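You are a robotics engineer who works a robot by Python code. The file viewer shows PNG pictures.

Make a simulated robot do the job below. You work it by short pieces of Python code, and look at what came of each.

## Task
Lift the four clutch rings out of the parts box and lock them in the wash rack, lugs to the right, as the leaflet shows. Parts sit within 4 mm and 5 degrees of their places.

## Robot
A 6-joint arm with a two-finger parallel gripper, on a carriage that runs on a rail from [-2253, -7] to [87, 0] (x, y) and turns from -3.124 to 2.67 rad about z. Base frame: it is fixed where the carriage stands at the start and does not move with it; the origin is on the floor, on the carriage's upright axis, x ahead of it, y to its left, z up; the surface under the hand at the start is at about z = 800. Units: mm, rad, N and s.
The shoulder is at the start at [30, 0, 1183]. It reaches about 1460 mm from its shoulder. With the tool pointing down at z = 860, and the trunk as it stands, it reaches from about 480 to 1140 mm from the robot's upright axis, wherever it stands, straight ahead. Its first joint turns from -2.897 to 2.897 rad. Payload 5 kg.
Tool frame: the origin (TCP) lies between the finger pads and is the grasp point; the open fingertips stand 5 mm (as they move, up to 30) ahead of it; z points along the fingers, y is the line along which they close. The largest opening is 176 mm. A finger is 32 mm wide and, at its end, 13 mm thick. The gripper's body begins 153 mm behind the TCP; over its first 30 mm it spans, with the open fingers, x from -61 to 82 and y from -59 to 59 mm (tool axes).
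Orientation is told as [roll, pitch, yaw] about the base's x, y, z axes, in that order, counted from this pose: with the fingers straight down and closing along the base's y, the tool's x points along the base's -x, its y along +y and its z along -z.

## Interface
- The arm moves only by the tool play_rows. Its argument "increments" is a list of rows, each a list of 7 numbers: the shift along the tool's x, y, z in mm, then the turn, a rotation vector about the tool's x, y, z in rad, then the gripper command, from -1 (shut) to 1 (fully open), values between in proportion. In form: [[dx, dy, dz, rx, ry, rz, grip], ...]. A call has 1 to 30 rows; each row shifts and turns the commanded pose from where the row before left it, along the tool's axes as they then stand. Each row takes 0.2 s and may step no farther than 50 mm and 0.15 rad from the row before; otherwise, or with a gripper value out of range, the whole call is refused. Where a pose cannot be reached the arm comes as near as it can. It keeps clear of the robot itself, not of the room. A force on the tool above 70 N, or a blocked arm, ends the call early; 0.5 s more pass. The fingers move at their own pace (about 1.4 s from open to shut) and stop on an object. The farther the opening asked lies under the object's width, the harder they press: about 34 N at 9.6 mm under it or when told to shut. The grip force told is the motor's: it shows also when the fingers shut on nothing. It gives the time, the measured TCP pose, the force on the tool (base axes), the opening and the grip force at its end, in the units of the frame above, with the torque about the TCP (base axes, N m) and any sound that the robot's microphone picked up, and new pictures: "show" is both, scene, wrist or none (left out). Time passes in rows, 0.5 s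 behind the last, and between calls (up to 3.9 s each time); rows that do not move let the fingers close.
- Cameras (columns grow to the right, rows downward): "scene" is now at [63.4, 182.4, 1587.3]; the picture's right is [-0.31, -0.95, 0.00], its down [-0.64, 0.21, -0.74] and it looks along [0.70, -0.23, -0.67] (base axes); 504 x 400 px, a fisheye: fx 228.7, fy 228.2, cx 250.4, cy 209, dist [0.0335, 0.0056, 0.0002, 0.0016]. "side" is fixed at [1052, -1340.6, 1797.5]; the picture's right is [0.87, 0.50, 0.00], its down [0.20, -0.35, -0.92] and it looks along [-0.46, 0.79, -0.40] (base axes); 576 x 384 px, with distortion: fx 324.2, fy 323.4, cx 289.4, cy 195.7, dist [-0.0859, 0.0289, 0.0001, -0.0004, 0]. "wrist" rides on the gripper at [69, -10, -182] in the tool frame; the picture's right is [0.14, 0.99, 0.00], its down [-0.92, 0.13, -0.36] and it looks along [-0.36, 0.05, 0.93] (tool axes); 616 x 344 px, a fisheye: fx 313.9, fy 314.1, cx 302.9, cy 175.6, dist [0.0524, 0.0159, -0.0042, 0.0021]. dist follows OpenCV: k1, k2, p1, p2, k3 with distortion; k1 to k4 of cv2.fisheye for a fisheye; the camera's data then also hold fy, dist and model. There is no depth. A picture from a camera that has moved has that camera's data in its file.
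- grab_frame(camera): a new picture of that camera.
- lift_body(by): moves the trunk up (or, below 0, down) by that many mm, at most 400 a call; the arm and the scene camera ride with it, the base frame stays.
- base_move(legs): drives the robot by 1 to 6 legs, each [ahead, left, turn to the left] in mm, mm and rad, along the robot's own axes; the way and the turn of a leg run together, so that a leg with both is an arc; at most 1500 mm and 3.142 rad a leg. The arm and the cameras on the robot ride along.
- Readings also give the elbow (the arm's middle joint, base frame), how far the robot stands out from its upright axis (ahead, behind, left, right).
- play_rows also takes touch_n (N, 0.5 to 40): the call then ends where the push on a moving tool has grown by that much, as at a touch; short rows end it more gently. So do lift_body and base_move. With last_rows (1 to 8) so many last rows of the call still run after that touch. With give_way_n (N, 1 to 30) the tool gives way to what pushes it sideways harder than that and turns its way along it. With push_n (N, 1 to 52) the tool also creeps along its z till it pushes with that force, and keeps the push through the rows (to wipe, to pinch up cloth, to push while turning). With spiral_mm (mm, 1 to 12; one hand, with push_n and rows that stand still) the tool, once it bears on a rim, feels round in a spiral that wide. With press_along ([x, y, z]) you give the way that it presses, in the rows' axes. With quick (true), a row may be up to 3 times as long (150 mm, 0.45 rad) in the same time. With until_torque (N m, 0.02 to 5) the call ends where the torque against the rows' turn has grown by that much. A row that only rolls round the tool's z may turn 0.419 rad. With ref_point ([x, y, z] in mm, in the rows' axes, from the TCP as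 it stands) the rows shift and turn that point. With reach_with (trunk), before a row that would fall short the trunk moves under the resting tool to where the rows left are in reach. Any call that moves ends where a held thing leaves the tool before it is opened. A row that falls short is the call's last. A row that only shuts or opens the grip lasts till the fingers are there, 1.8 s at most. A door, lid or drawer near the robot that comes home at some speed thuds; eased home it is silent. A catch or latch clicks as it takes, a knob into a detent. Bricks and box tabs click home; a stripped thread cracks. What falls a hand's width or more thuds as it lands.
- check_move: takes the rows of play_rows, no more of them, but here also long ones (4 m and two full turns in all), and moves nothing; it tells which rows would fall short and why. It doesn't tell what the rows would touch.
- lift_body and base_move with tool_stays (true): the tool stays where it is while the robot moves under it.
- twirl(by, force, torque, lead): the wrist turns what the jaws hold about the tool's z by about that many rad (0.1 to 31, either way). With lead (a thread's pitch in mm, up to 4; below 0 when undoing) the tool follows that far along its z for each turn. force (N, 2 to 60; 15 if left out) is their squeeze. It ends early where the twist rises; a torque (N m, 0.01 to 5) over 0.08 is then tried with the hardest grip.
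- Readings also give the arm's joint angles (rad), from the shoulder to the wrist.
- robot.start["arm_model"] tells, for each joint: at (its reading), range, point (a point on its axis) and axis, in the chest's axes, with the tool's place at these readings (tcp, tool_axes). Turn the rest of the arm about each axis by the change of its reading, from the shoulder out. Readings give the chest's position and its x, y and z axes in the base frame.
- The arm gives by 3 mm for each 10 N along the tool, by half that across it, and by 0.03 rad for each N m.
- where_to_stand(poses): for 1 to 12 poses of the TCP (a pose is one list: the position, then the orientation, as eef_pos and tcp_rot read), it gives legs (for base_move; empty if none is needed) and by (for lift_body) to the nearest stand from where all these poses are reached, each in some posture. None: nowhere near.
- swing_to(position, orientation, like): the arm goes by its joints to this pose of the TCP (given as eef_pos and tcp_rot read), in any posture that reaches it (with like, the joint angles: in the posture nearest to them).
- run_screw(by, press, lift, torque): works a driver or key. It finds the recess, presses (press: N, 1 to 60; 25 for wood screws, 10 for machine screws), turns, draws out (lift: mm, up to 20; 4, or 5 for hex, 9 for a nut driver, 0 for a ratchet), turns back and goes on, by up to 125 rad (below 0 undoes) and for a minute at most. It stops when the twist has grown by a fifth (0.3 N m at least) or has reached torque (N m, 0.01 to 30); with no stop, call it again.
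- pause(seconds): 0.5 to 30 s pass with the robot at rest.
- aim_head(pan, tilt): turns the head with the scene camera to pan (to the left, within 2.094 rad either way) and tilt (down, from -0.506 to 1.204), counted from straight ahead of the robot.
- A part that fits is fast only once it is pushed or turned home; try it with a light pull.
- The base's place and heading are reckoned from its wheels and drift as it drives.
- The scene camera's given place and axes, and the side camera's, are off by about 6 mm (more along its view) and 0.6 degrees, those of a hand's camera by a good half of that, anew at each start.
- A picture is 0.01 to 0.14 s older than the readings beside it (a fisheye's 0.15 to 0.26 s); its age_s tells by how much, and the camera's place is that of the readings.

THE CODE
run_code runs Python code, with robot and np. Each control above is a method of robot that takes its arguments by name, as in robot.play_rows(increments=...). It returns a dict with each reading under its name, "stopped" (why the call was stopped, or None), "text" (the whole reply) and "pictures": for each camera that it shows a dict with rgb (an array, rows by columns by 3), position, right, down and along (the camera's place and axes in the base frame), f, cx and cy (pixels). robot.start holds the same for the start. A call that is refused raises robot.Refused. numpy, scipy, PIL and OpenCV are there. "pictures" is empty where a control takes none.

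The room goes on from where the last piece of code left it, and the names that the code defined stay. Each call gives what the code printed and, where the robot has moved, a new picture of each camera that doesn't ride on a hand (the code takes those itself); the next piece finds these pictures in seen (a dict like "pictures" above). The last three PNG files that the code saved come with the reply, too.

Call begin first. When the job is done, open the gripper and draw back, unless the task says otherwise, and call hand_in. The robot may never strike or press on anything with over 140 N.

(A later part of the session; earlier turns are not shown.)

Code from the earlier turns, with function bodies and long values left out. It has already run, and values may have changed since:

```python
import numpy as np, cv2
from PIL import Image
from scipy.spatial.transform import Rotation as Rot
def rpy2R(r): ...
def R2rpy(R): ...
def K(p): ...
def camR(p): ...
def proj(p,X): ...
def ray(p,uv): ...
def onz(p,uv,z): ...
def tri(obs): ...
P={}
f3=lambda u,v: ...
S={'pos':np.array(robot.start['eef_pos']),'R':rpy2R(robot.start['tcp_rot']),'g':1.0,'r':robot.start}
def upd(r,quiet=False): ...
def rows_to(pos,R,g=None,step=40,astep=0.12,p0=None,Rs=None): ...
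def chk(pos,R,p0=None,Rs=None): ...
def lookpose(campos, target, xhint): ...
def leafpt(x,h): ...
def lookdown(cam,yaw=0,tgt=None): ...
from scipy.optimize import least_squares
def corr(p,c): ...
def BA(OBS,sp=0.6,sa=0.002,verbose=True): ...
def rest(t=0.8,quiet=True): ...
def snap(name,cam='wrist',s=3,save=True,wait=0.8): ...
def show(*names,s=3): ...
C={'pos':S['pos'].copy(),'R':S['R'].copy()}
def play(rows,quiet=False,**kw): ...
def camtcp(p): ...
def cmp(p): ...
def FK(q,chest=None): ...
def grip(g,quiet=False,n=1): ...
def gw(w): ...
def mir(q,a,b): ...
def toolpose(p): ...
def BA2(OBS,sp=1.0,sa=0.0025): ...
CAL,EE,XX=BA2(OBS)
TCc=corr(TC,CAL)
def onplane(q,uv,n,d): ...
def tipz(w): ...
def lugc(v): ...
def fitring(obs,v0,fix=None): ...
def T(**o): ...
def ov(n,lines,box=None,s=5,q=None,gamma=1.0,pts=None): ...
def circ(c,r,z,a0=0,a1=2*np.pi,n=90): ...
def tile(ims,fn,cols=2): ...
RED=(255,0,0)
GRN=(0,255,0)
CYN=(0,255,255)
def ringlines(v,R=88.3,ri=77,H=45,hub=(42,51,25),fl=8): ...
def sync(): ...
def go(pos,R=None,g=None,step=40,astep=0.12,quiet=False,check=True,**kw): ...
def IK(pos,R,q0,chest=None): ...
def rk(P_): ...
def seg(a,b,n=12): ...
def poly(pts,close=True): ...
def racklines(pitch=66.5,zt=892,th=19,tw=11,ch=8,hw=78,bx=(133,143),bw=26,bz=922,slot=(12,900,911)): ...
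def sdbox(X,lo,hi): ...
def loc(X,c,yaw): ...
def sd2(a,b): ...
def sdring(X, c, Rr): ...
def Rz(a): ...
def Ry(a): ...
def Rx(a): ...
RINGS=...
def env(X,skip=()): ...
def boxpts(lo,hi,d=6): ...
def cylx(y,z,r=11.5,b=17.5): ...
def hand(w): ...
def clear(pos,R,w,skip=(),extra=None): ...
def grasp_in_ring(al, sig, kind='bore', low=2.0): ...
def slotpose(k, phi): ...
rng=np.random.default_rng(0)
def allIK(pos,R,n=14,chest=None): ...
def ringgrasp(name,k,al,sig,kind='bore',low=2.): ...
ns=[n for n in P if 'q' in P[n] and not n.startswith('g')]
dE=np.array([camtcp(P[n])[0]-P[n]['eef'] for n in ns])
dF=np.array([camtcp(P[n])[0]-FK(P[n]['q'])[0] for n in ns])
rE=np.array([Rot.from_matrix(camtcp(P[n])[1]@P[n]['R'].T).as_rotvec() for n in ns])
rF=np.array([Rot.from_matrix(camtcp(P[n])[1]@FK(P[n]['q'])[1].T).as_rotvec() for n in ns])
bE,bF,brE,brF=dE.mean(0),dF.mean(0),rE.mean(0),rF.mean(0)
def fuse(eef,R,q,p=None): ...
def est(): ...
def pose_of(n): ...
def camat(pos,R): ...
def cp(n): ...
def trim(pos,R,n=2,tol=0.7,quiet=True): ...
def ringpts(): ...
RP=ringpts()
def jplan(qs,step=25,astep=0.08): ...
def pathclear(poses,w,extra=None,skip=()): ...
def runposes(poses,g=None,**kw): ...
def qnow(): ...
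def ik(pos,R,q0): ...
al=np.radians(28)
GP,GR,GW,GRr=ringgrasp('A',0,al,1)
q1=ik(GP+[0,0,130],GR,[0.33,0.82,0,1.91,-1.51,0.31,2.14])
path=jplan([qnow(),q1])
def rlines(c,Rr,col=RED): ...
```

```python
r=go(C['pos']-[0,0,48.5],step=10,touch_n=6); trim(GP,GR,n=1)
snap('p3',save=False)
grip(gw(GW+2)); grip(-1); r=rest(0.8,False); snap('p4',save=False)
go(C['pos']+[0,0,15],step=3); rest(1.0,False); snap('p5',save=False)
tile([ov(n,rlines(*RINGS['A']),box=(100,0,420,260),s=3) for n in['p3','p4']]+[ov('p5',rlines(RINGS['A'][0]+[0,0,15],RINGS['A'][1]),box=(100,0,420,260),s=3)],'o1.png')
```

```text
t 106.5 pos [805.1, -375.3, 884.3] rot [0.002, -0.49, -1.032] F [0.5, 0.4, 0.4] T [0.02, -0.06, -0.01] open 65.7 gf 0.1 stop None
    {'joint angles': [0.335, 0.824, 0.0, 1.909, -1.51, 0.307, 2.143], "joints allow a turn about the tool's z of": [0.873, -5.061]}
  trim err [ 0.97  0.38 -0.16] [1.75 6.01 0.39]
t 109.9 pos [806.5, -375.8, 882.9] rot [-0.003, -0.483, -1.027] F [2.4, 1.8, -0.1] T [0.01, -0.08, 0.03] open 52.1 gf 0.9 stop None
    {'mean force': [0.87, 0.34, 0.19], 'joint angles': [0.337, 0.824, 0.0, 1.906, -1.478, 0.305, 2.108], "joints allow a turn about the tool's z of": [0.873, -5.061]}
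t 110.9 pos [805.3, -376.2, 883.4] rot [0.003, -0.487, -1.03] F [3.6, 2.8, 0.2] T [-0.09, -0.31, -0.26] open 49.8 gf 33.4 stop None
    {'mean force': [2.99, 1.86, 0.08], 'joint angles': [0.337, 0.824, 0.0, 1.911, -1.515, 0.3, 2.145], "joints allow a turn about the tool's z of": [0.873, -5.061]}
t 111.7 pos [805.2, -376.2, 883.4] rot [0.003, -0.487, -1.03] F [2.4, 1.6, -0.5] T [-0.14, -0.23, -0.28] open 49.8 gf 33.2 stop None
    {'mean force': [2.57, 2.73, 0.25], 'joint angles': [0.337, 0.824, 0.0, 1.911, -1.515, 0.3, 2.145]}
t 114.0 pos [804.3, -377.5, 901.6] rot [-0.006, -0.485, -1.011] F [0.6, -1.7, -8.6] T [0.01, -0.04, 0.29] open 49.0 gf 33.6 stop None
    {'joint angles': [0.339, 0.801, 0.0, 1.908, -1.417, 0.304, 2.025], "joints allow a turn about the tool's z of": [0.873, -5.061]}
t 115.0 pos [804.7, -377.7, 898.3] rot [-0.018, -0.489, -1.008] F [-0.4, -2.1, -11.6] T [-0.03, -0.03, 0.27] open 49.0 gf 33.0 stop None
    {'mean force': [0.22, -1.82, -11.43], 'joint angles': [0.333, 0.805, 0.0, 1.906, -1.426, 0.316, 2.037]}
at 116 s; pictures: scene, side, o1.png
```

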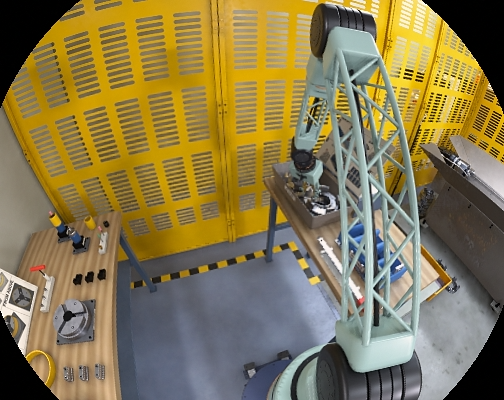

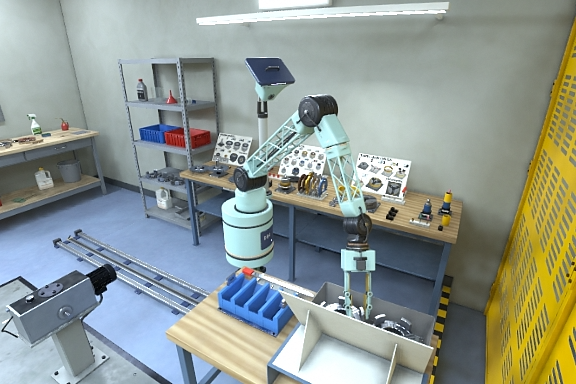

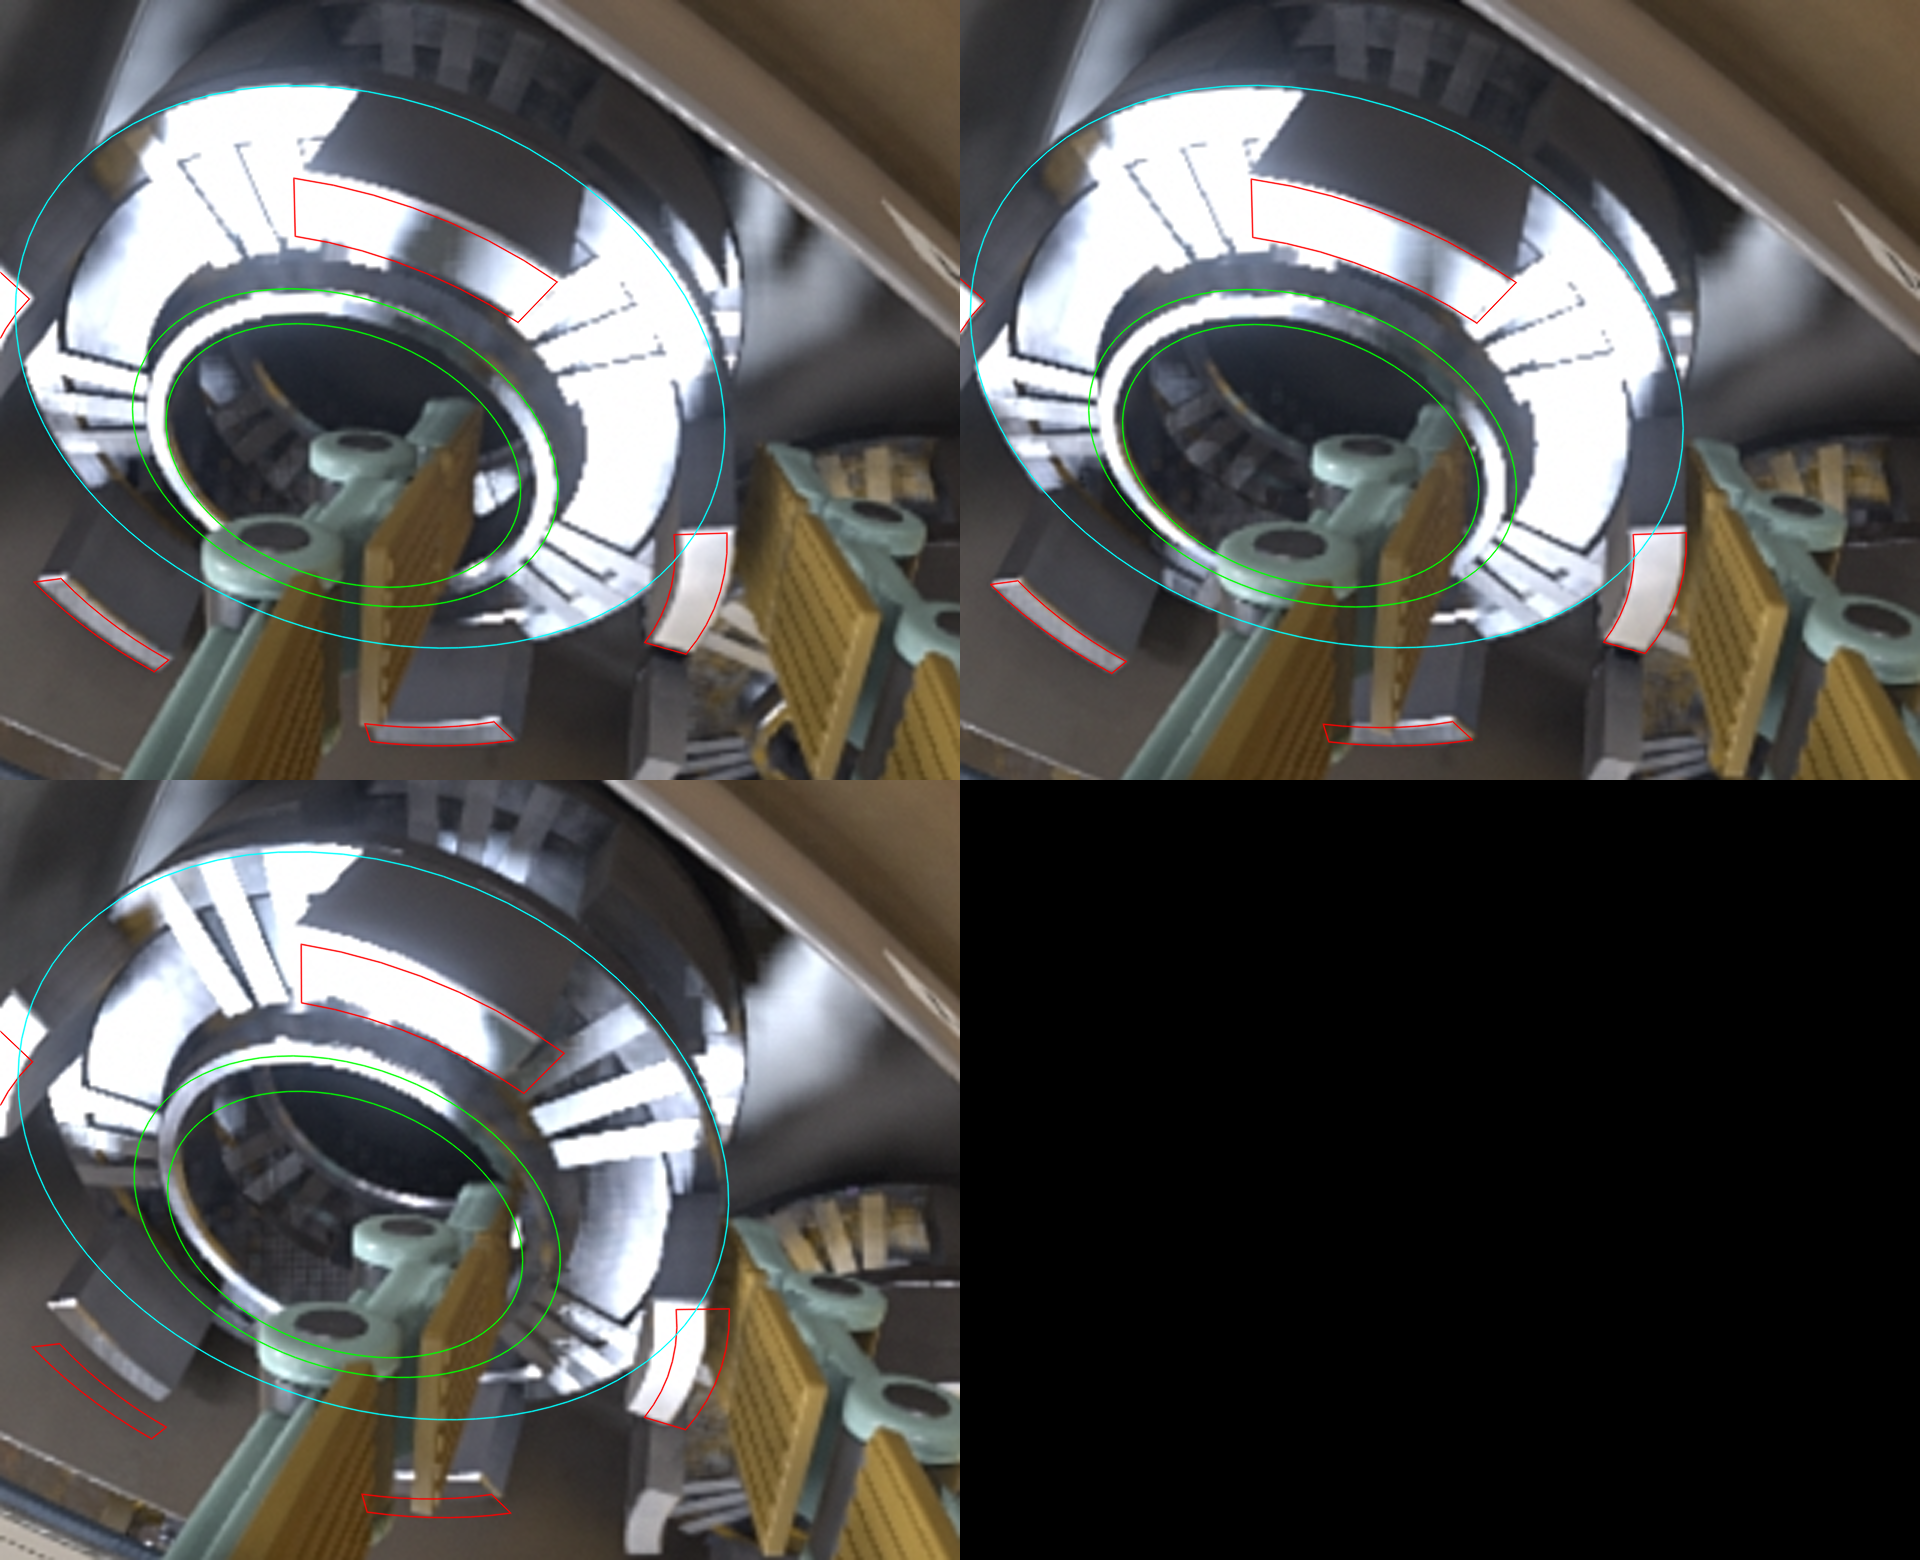

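```python
rest(1.0,False); snap('p6',save=False)
for n in ['p4','p6']:
    im=P[n]['rgb']; im=(255*(im/255.)**.8).astype(np.uint8); Image.fromarray(im).resize((1848,1032),Image.LANCZOS).save(n+'.png')
```

```text
t 116.8 pos [804.7, -377.6, 898.2] rot [-0.018, -0.489, -1.008] F [-0.2, -2.0, -11.5] T [-0.03, 0.02, 0.28] open 49.0 gf 32.6 stop None
    {'mean force': [-0.46, -2.49, -11.25], 'joint angles': [0.333, 0.805, 0.0, 1.906, -1.426, 0.316, 2.037]}
at 118 s; pictures: scene, side, p4.png, p6.png
```

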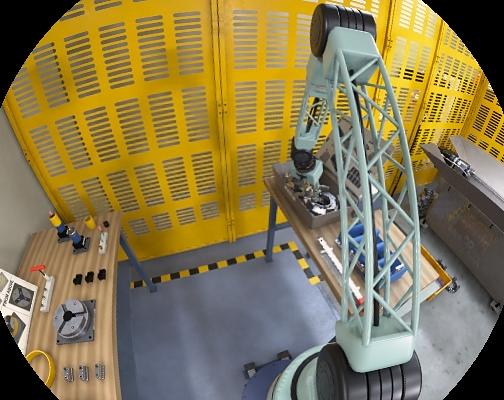

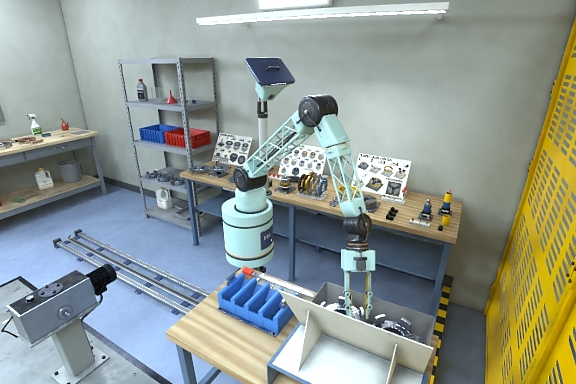

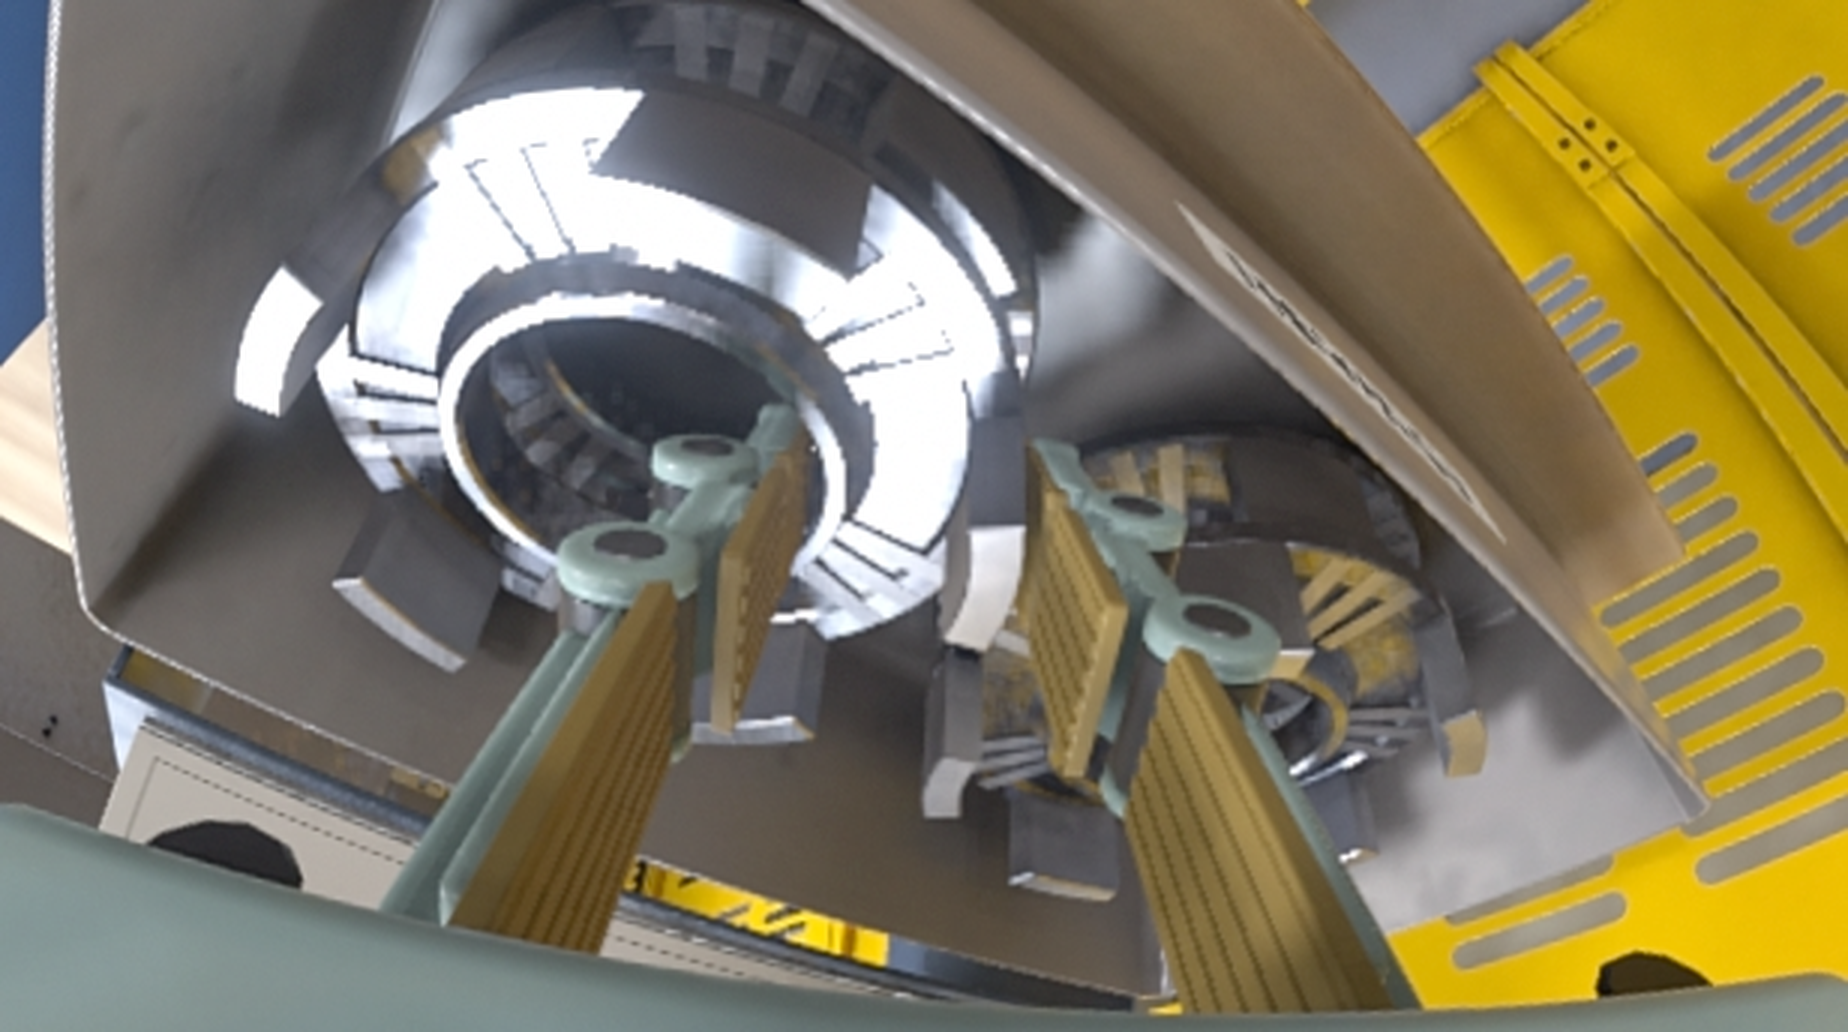

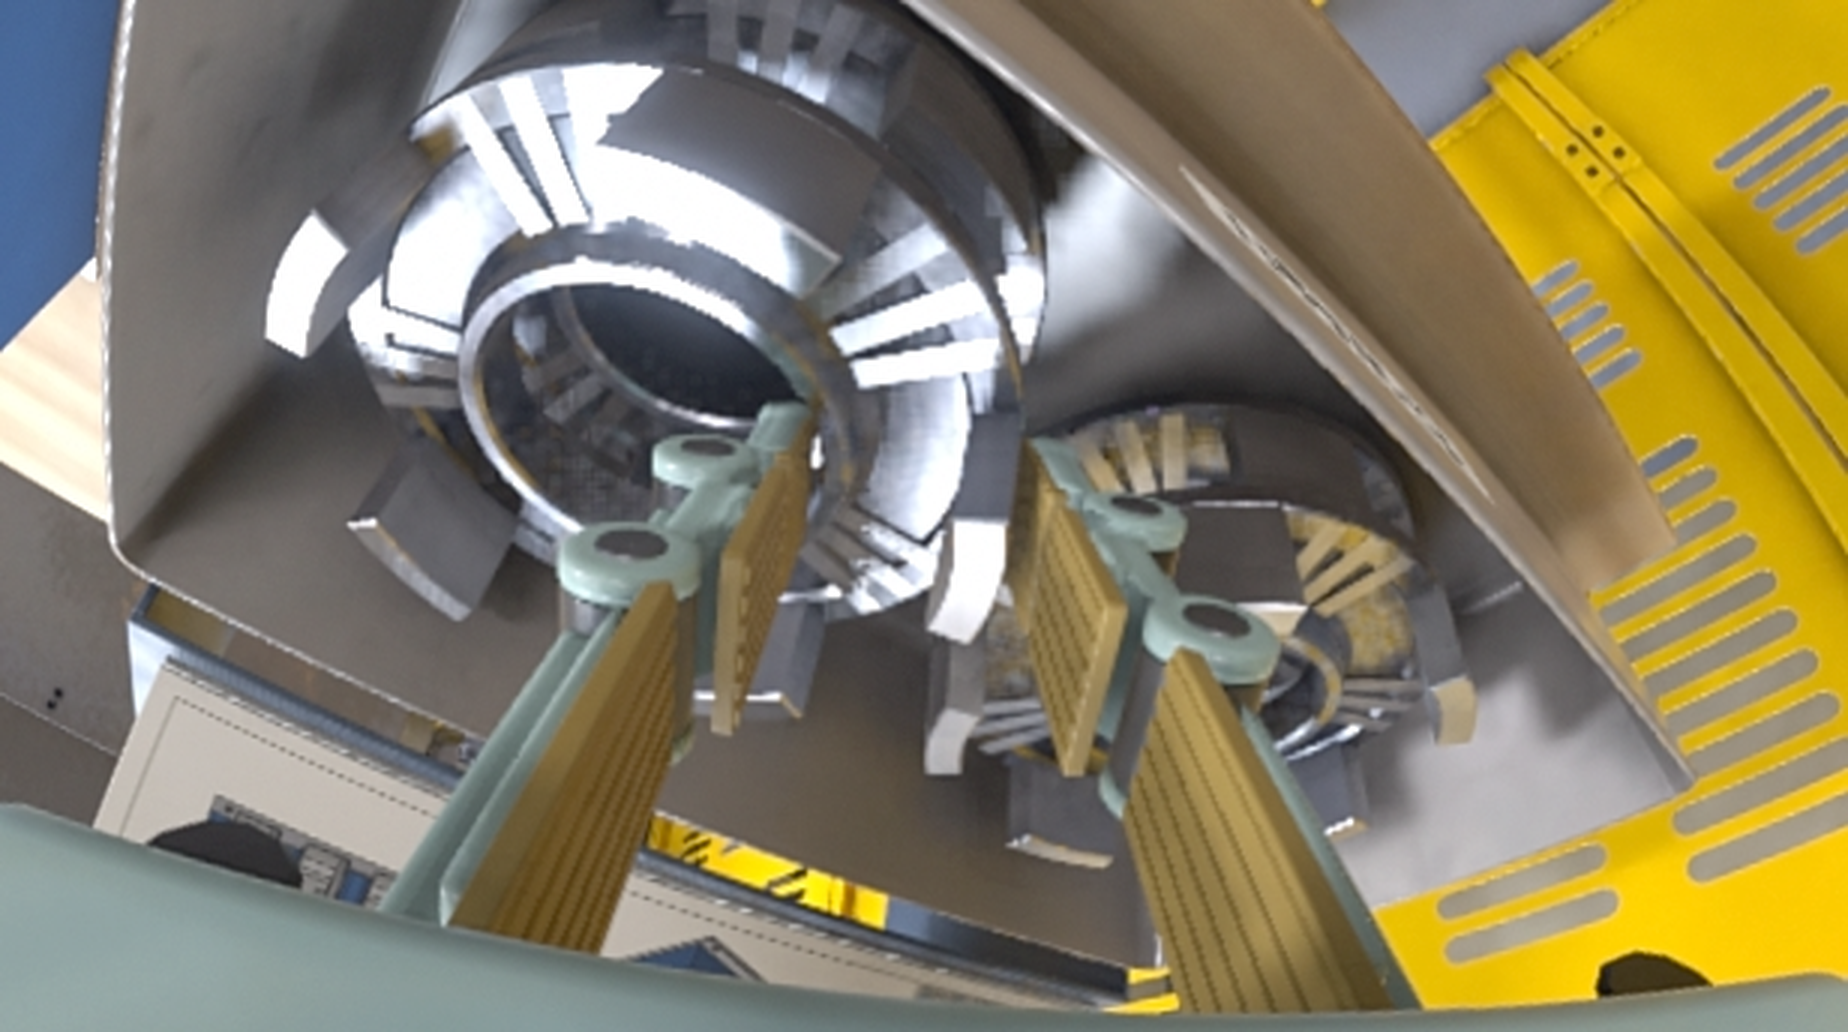

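```python
def corners():
    return np.array([[r*np.cos(k*2*np.pi/5+s*.25),r*np.sin(k*2*np.pi/5+s*.25),44] for k in range(5) for s in(-1,1) for r in(88,77.5)])
LC=corners()
def fit6(obs,c0,R0_,verbose=True):
    # obs: list of (camera, [pixels x3])
    def res(v):
        X=LC@(Rot.from_rotvec(v[3:]).as_matrix()@R0_).T+c0+v[:3]; out=[]
        for q,L in obs:
            uv=proj(q,X)
            for u in L:
                d=uv-f3(*u); out.append(d[np.argmin((d**2).sum(1))])
        return np.concatenate(out)
    best=None
    for i in range(12):
        s=least_squares(res,np.r_[rng.normal(size=3)*4,rng.normal(size=3)*.05]*(i>0),loss='soft_l1',x_scale=[1,1,1,.01,.01,.01])
        if best is None or s.cost<best.cost: best=s
    v=best.x; R=Rot.from_rotvec(v[3:]).as_matrix()@R0_
    if verbose: print('fit d',v[:3],'rot(ring axes) deg',np.degrees(R0_.T@v[3:]),'rms %.2f max %.2f'%(np.std(best.fun),np.abs(best.fun).max()))
    return c0+v[:3],R
c4,R4=fit6([(cp('p4'),[(1025,526),(982,651),(971,528),(945,640),(592,174),(849,277),(283,266),(234,397),(322,303),(280,416),(333,584),(451,671),(357,576),(466,660),(812,737),(795,716)])],*RINGS['A'])
c6,R6=fit6([(cp('p6'),[(1006,521),(971,643),(954,518),(927,629),(598,143),(840,260),(314,210),(266,338),(347,249),(305,358),(348,524),(457,620),(374,518),(472,610),(799,717),(781,691)])],*RINGS['A'])
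for n,c,R in(('p4',c4,R4),('p6',c6,R6)):
    p,Rt=pose_of(n); w=P[n]['open']; tz=tipz(w)
    G=np.array([[x,y,tz] for y in(-w/2,w/2) for x in(-16,16)])@Rt.T+p
    Y=(G-c)@R; print(n,'tip corners in ring frame\n',np.c_[Y,np.hypot(Y[:,0],Y[:,1])],'\nlowest',(RP@R.T+c)[:,2].min())
```

```text
fit d [-0.27 -0.45 -0.79] rot(ring axes) deg [0.01 0.26 0.31] rms 0.69 max 1.45
fit d [ 0.44 -1.39  6.12] rot(ring axes) deg [ 0.19 -4.46  0.14] rms 0.66 max 1.55
p4 tip corners in ring frame
 [[ 39.75 -19.59  17.54  44.32]
 [ 39.96   8.69   2.56  40.89]
 [ 89.55 -19.78  17.87  91.71]
 [ 89.76   8.5    2.9   90.16]] 
lowest 846.8052287028255
p6 tip corners in ring frame
 [[ 41.67 -19.68  23.58  46.08]
 [ 39.95   8.5    8.53  40.85]
 [ 90.45 -19.19  18.96  92.46]
 [ 88.73   9.     3.91  89.19]] 
lowest 847.2682269288089
at 118 s; pictures: none, as the robot has not moved
```

```python
def ft(er,tag=''):
    r=S['r']; F=np.array(r.get('mean force',r['wrist_force'])); Tq=np.array(r['ft_torque']); et=np.cross([0,0,1],er)
    print(tag,'z %.1f'%est()[0][2],'Fr %.1f Ft %.1f Fz %.1f'%(F@er,F@et,F[2]),'Tr %.2f Tt %.2f Tz %.2f'%(Tq@er,Tq@et,Tq[2]),'open',r['opening'],r['stopped'] or '')
er=GRr[:,0]
for i in range(9):
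    go(C['pos']-[0,0,2],step=1,quiet=True,check=False); rest(0.6); ft(er)
    if S['r']['mean force'][2]>-1: break
```

```text
z 897.1 Fr -1.0 Ft -1.8 Fz -10.8 Tr -0.02 Tt 0.03 Tz 0.26 open 47.2 
 z 894.9 Fr 0.5 Ft -1.5 Fz -9.9 Tr 0.02 Tt 0.07 Tz 0.29 open 46.9 
 z 892.5 Fr 1.5 Ft -2.9 Fz -9.7 Tr -0.04 Tt 0.11 Tz 0.42 open 47.1 
 z 891.5 Fr 1.7 Ft -1.4 Fz -8.1 Tr 0.05 Tt 0.16 Tz 0.21 open 47.1 
 z 891.7 Fr 2.6 Ft -1.7 Fz -0.7 Tr -0.25 Tt -0.11 Tz 0.24 open 47.1
at 124 s; pictures: scene, side
```

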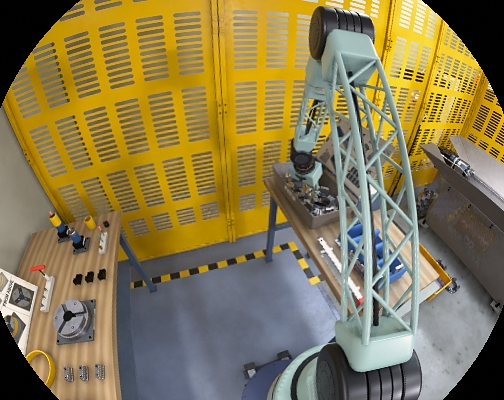

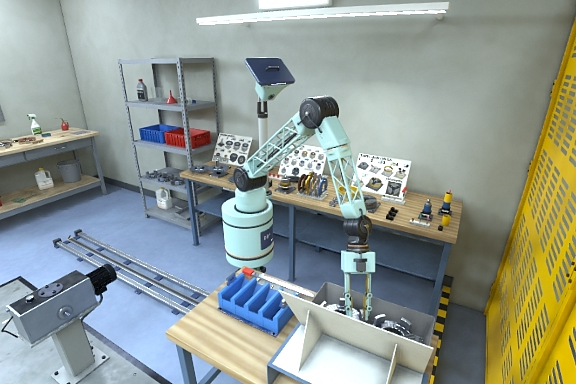

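```python
grip(gw(66),n=2); rest(0.6,False)
go(C['pos']+[0,0,60],step=15,quiet=True)
GP,GR,GW,GRr=ringgrasp('A',0,0,1,low=1.0)
print(GP,GW,clear(GP,GR,GW+14,skip=('A',)))
q1=ik(GP+[0,0,60],GR,[0.4,.8,0,1.7,0,.6,.6]); print(q1)
path=jplan([qnow(),q1]); 
if pathclear(path,66)>8:
    runposes(path); trim(GP+[0,0,60],GR); snap('p7',save=False)
    Image.fromarray(ov('p7',rlines(*RINGS['A']),box=(0,0,616,344),s=3,gamma=.8)).save('o1.png')
```

```text
t 126.5 pos [804.5, -376.4, 890.7] rot [-0.029, -0.494, -1.004] F [0.2, -0.2, -0.1] T [0.02, -0.01, -0.02] open 66.1 gf 0.1 stop None
    {'mean force': [0.38, -0.3, -2.42], 'joint angles': [0.326, 0.815, 0.0, 1.906, -1.449, 0.33, 2.063], "joints allow a turn about the tool's z of": [0.873, -5.061]}
t 127.1 pos [804.5, -376.4, 890.6] rot [-0.031, -0.494, -1.003] F [0.2, 0.2, 0.1] T [-0.04, -0.01, 0.03] open 66.1 gf 0.1 stop None
    {'mean force': [0.14, -0.01, 0.4], 'joint angles': [0.326, 0.815, 0.0, 1.904, -1.449, 0.328, 2.063]}
[ 809.55 -382.73  879.  ] 48.62678575477994 [(4.5, 'f:B'), (11.6, 'f:A2'), (14.0, 'f:B2'), (45.2, 'f:box')]
[0.46 0.84 0.   1.55 0.   0.75 0.57]
 path n 10 min clear ((8.3, 'f:A'), 7) tcp lo [ 784.37 -422.25  935.63] hi [ 809.55 -382.73  947.47]
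t 130.9 pos [809.2, -380.1, 943.7] rot [-0.005, 0.002, -1.028] F [-0.5, -0.7, -0.5] T [0.0, -0.01, -0.02] open 66.1 gf 0.1 stop None
    {'joint angles': [0.452, 0.834, 0.0, 1.546, -0.005, 0.766, 0.579], "joints allow a turn about the tool's z of": [2.443, -3.491]}
  trim err [-0.21 -0.62  0.48] [-2.72 -1.64  0.62]
at 135 s; pictures: scene, side, o1.png
```

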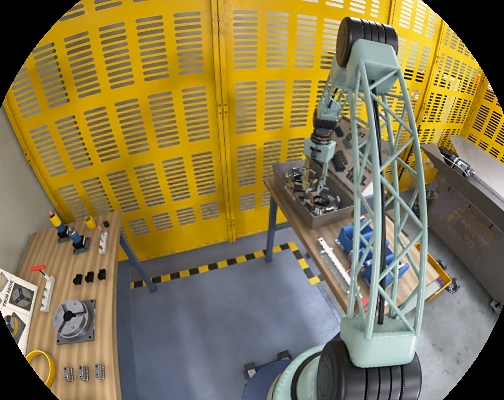

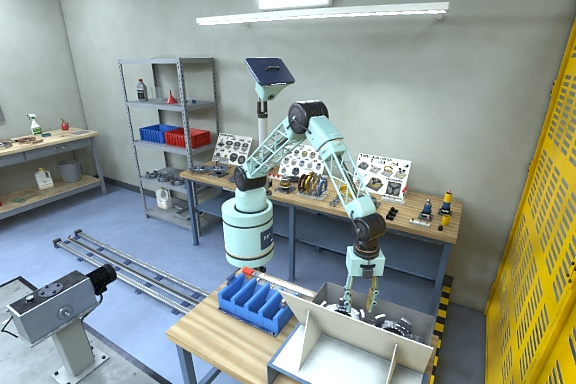

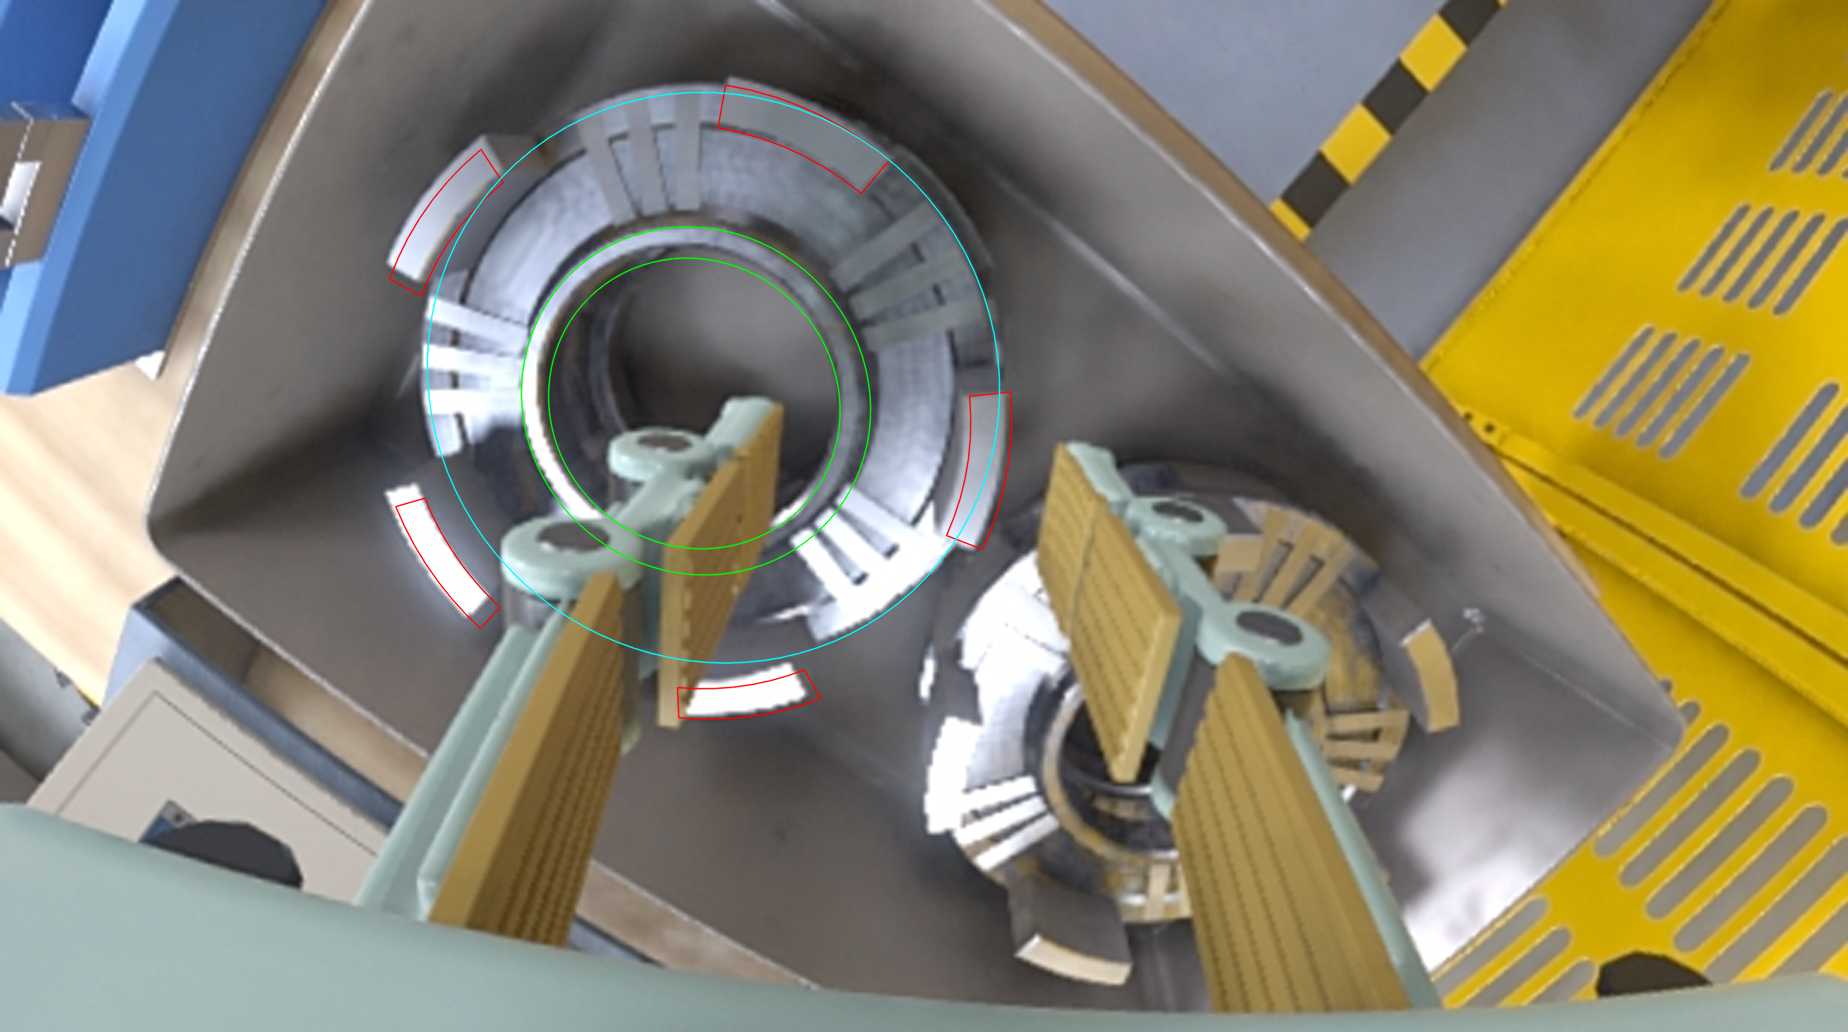

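```python
def fitflat(obs,c0,R0_,freez=False):
    def pose(v): return c0+[v[0],v[1],v[3] if freez else 0],Rz(v[2])@R0_
    def res(v):
        c,R=pose(v); X=LC@R.T+c; out=[]
        for q,L in obs:
            uv=proj(q,X)
            for u in L:
                d=uv-f3(*u); out.append(d[np.argmin((d**2).sum(1))])
        return np.concatenate(out)
    best=None
    for sp in np.arange(-.6,.61,.1):
        s=least_squares(res,[0,0,sp,0][:4 if freez else 3],loss='soft_l1',x_scale='jac')
        if best is None or s.cost<best.cost-1e-6: best=s
    c,R=pose(best.x); print('fit',c,'spin %.1f'%np.degrees(np.arctan2(R[1,0],R[0,0])),'rms %.2f max %.2f'%(np.std(best.fun),np.abs(best.fun).max())); return c,R
RINGS['A']=fitflat([(cp('p7'),[(730,76),(482,136),(387,263),(385,490),(416,484),(807,696),(790,663),(974,548),(1010,394)])],*RINGS['A'])
GP,GR,GW,GRr=ringgrasp('A',0,0,1,low=0.0); print(GP,clear(GP,GR,GW+12,skip=('A',)))
go(C['pos']+(GP+[0,0,60]-est()[0]),GR@est()[1].T@C['R'],g=gw(GW+12),quiet=True)
r=go(C['pos']-[0,0,60],step=10,touch_n=6); trim(GP,GR,n=1)
grip(-1); rest(0.6); er=GRr[:,0]; ft(er,'closed'); snap('p8',save=False)
for i in range(6):
    go(C['pos']+[0,0,2],step=.7,quiet=True,check=False); rest(0.6); ft(er)
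snap('p9',save=False); show('p8','p9')
```

```text
fit [ 752.58 -414.79  848.  ] spin 29.5 rms 0.51 max 1.40
[ 808.03 -383.46  878.  ] [(4.6, 'f:B'), (10.1, 'f:A2'), (15.0, 'f:B2'), (44.2, 'f:box')]
t 138.5 pos [808.1, -385.8, 875.9] rot [-0.001, -0.002, -1.061] F [-0.2, 0.6, -0.1] T [0.04, -0.03, -0.04] open 60.8 gf 0.0 stop None
    {'joint angles': [0.459, 0.904, 0.0, 1.564, -0.002, 0.672, 0.604], "joints allow a turn about the tool's z of": [2.269, -3.491]}
  trim err [ 0.08 -0.13  1.37] [-3.2  -1.42 -2.39]
t 141.4 pos [807.3, -383.5, 879.1] rot [0.002, 0.001, -1.053] F [2.7, -1.6, 0.6] T [-0.28, -0.01, -0.13] open 48.9 gf 33.0 stop None
    {'mean force': [2.17, -0.02, 0.48], 'joint angles': [0.459, 0.902, 0.0, 1.564, 0.0, 0.675, 0.595], "joints allow a turn about the tool's z of": [2.269, -3.491]}
closed z 879.6 Fr 2.5 Ft -1.9 Fz 0.0 Tr 0.24 Tt -0.03 Tz 0.25 open 48.9 
 z 879.0 Fr 3.0 Ft -1.9 Fz -5.0 Tr 0.04 Tt -0.45 Tz 0.10 open 48.9 
 z 879.5 Fr 1.5 Ft -0.4 Fz -10.2 Tr -0.12 Tt -0.03 Tz 0.11 open 48.9 
 z 880.7 Fr -0.9 Ft 0.1 Fz -12.8 Tr -0.05 Tt -0.23 Tz 0.00 open 48.9 
 z 883.0 Fr -1.5 Ft 0.5 Fz -13.6 Tr 0.02 Tt -0.32 Tz -0.04 open 48.9 
 z 885.0 Fr -0.3 Ft -0.4 Fz -14.2 Tr 0.02 Tt -0.58 Tz 0.05 open 48.9 
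 z 886.3 Fr 0.9 Ft -0.1 Fz -15.1 Tr 0.00 Tt -0.69 Tz 0.04 open 48.9
at 152 s; pictures: scene, side, p8.png, p9.png
```

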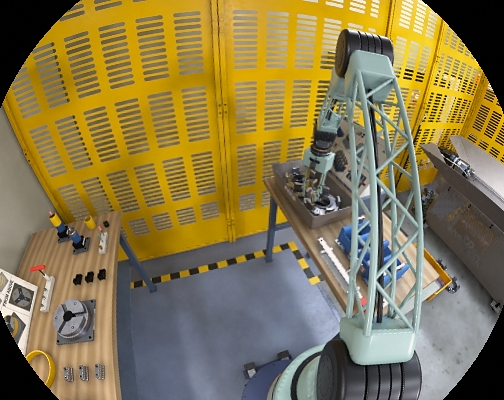

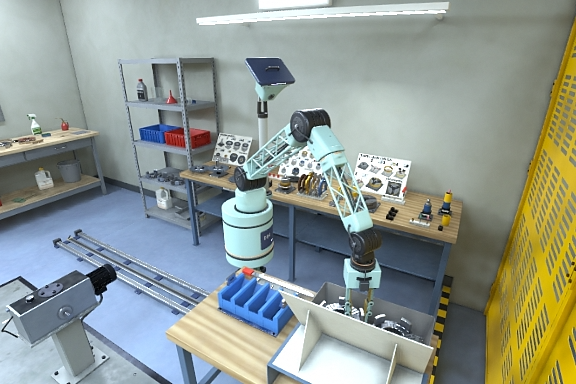

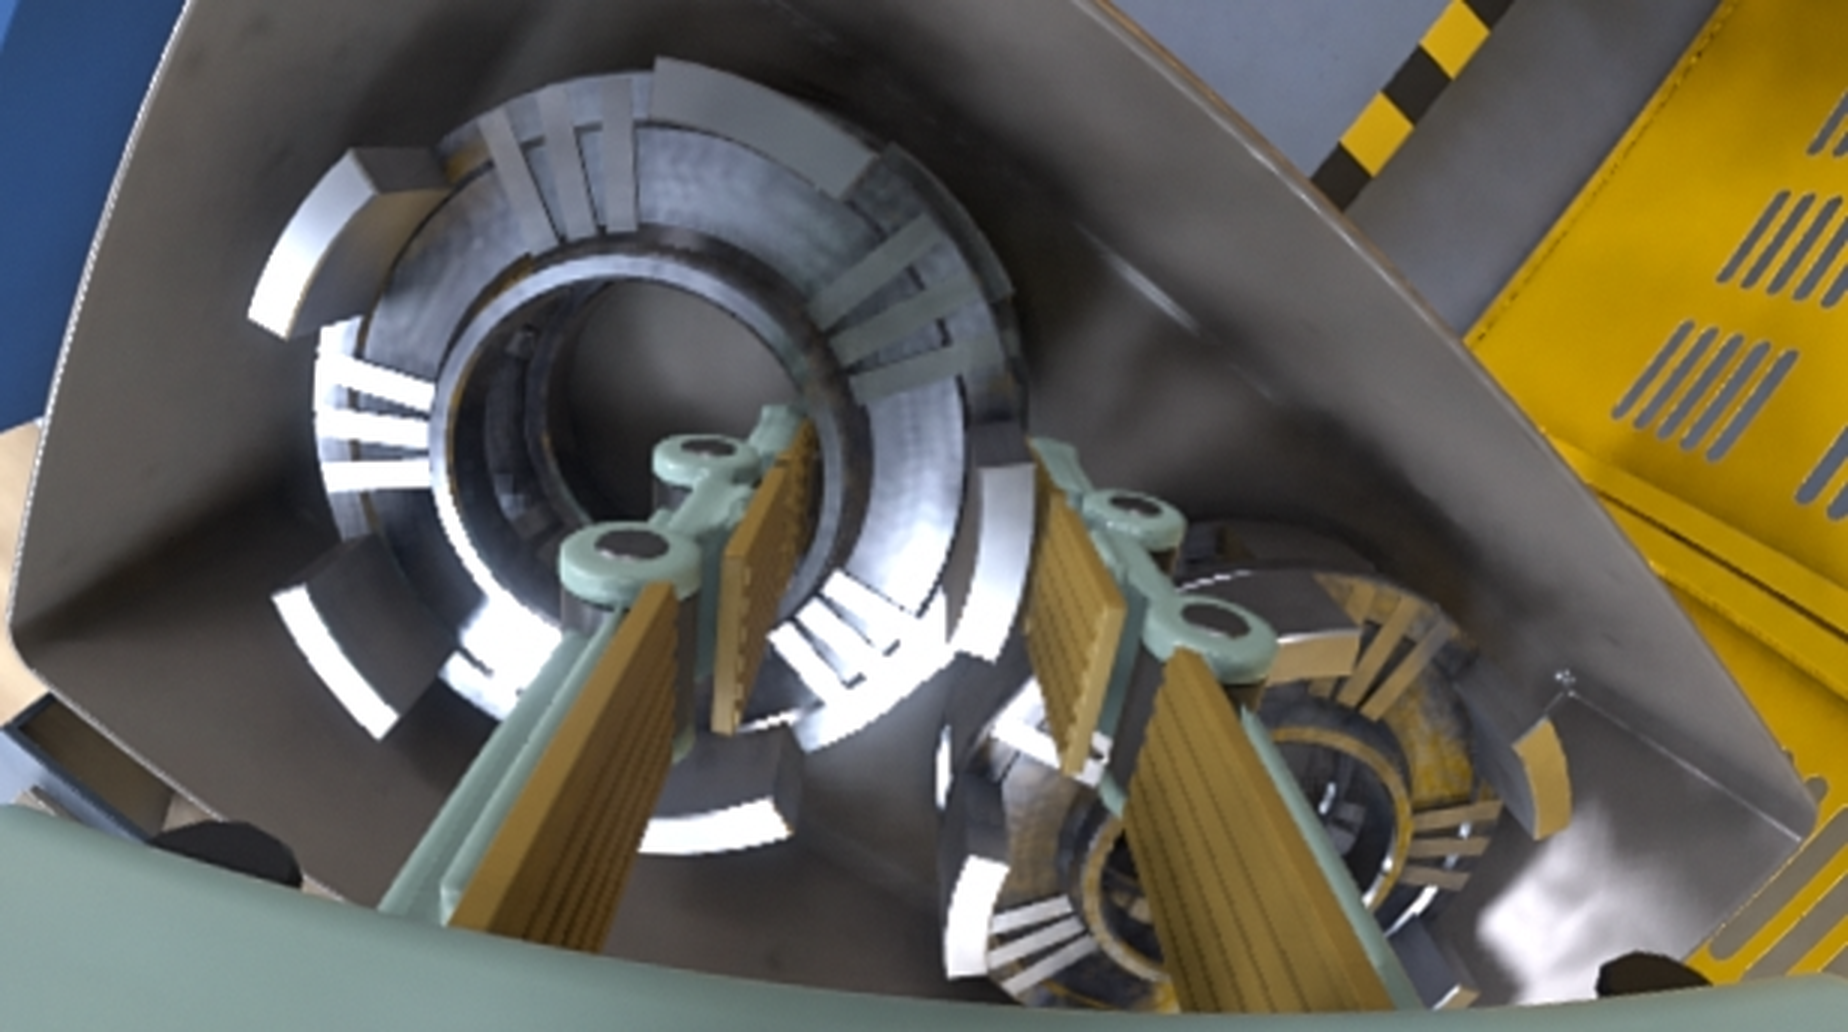

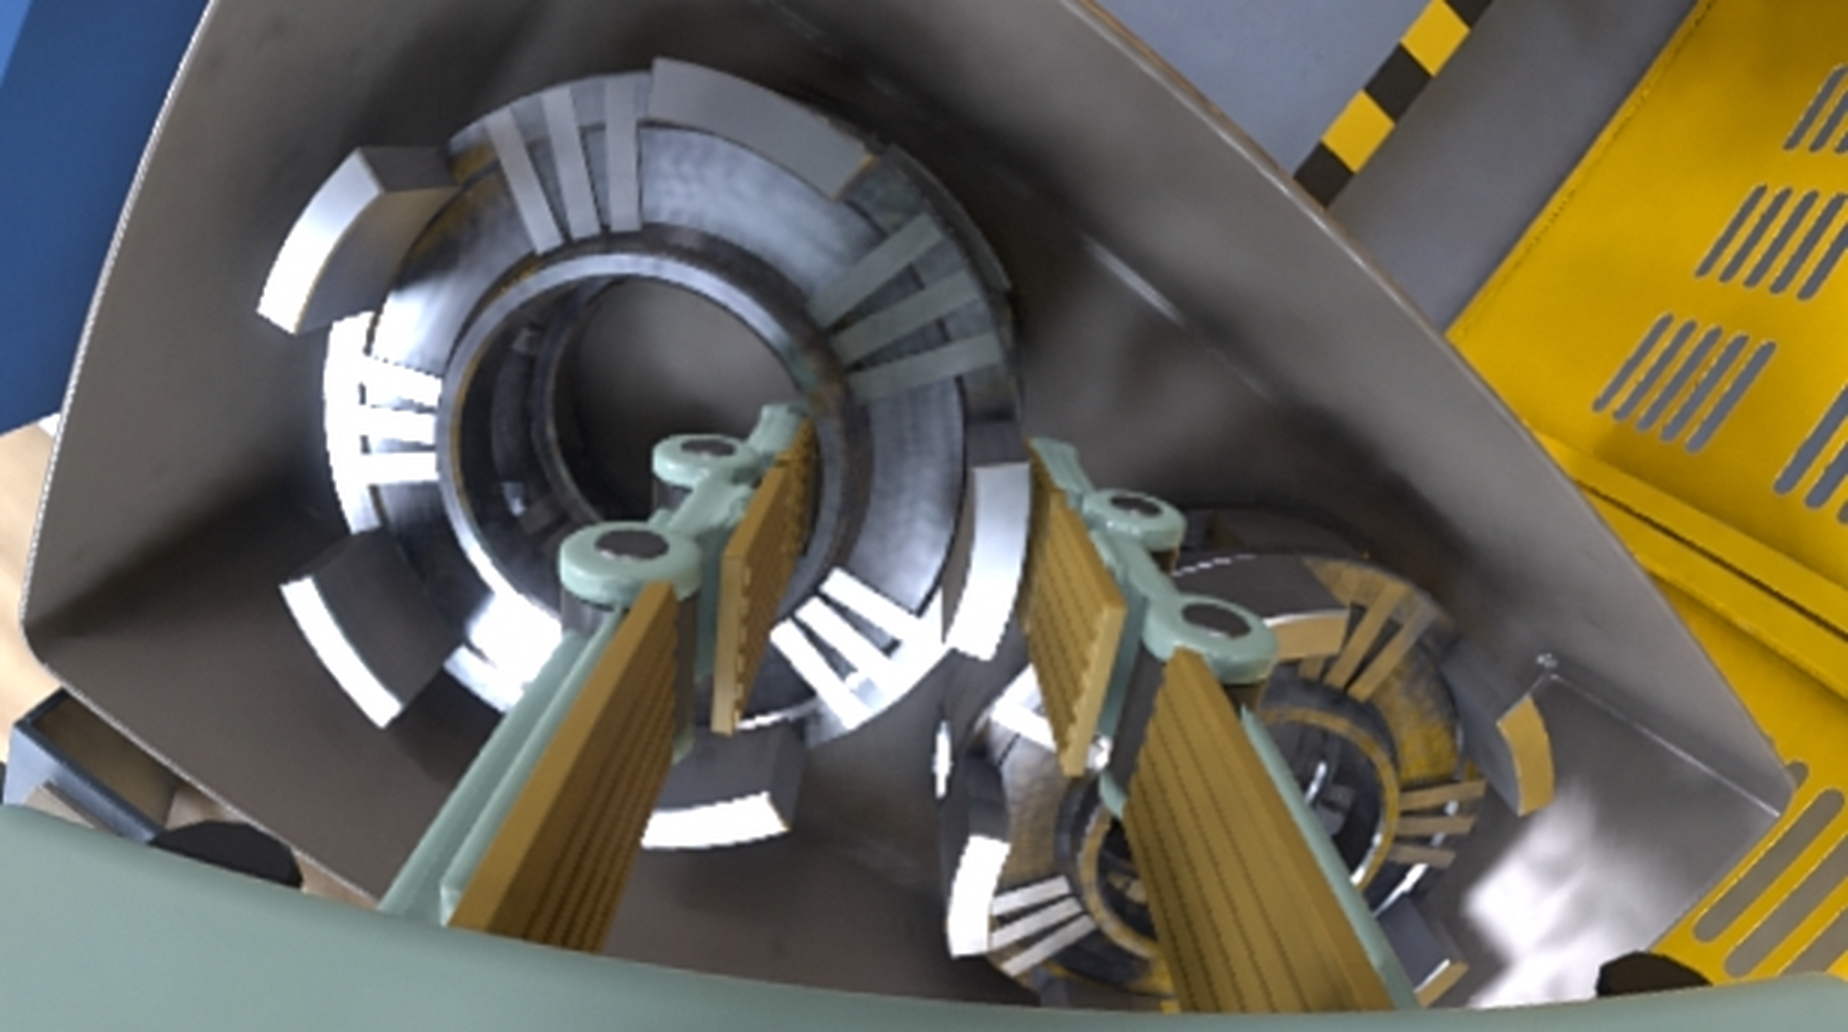

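```python
for i in range(5):
    go(C['pos']+[0,0,2],step=.7,quiet=True,check=False); rest(0.6); ft(er)
snap('p10',save=False); show('p10')
```

```text
z 887.8 Fr 0.8 Ft -0.8 Fz -15.6 Tr -0.02 Tt -0.73 Tz 0.07 open 48.9 
 z 889.9 Fr 0.4 Ft -0.0 Fz -17.2 Tr -0.02 Tt -0.87 Tz 0.04 open 49.1 
 z 893.3 Fr -0.8 Ft -0.3 Fz -17.1 Tr 0.02 Tt -0.82 Tz 0.08 open 49.5 
 z 894.6 Fr 0.2 Ft -0.2 Fz -17.0 Tr -0.01 Tt -0.91 Tz -0.01 open 49.5 
 z 897.9 Fr -0.5 Ft 0.4 Fz -17.3 Tr -0.02 Tt -0.94 Tz 0.02 open 49.5
at 160 s; pictures: scene, side, p10.png
```

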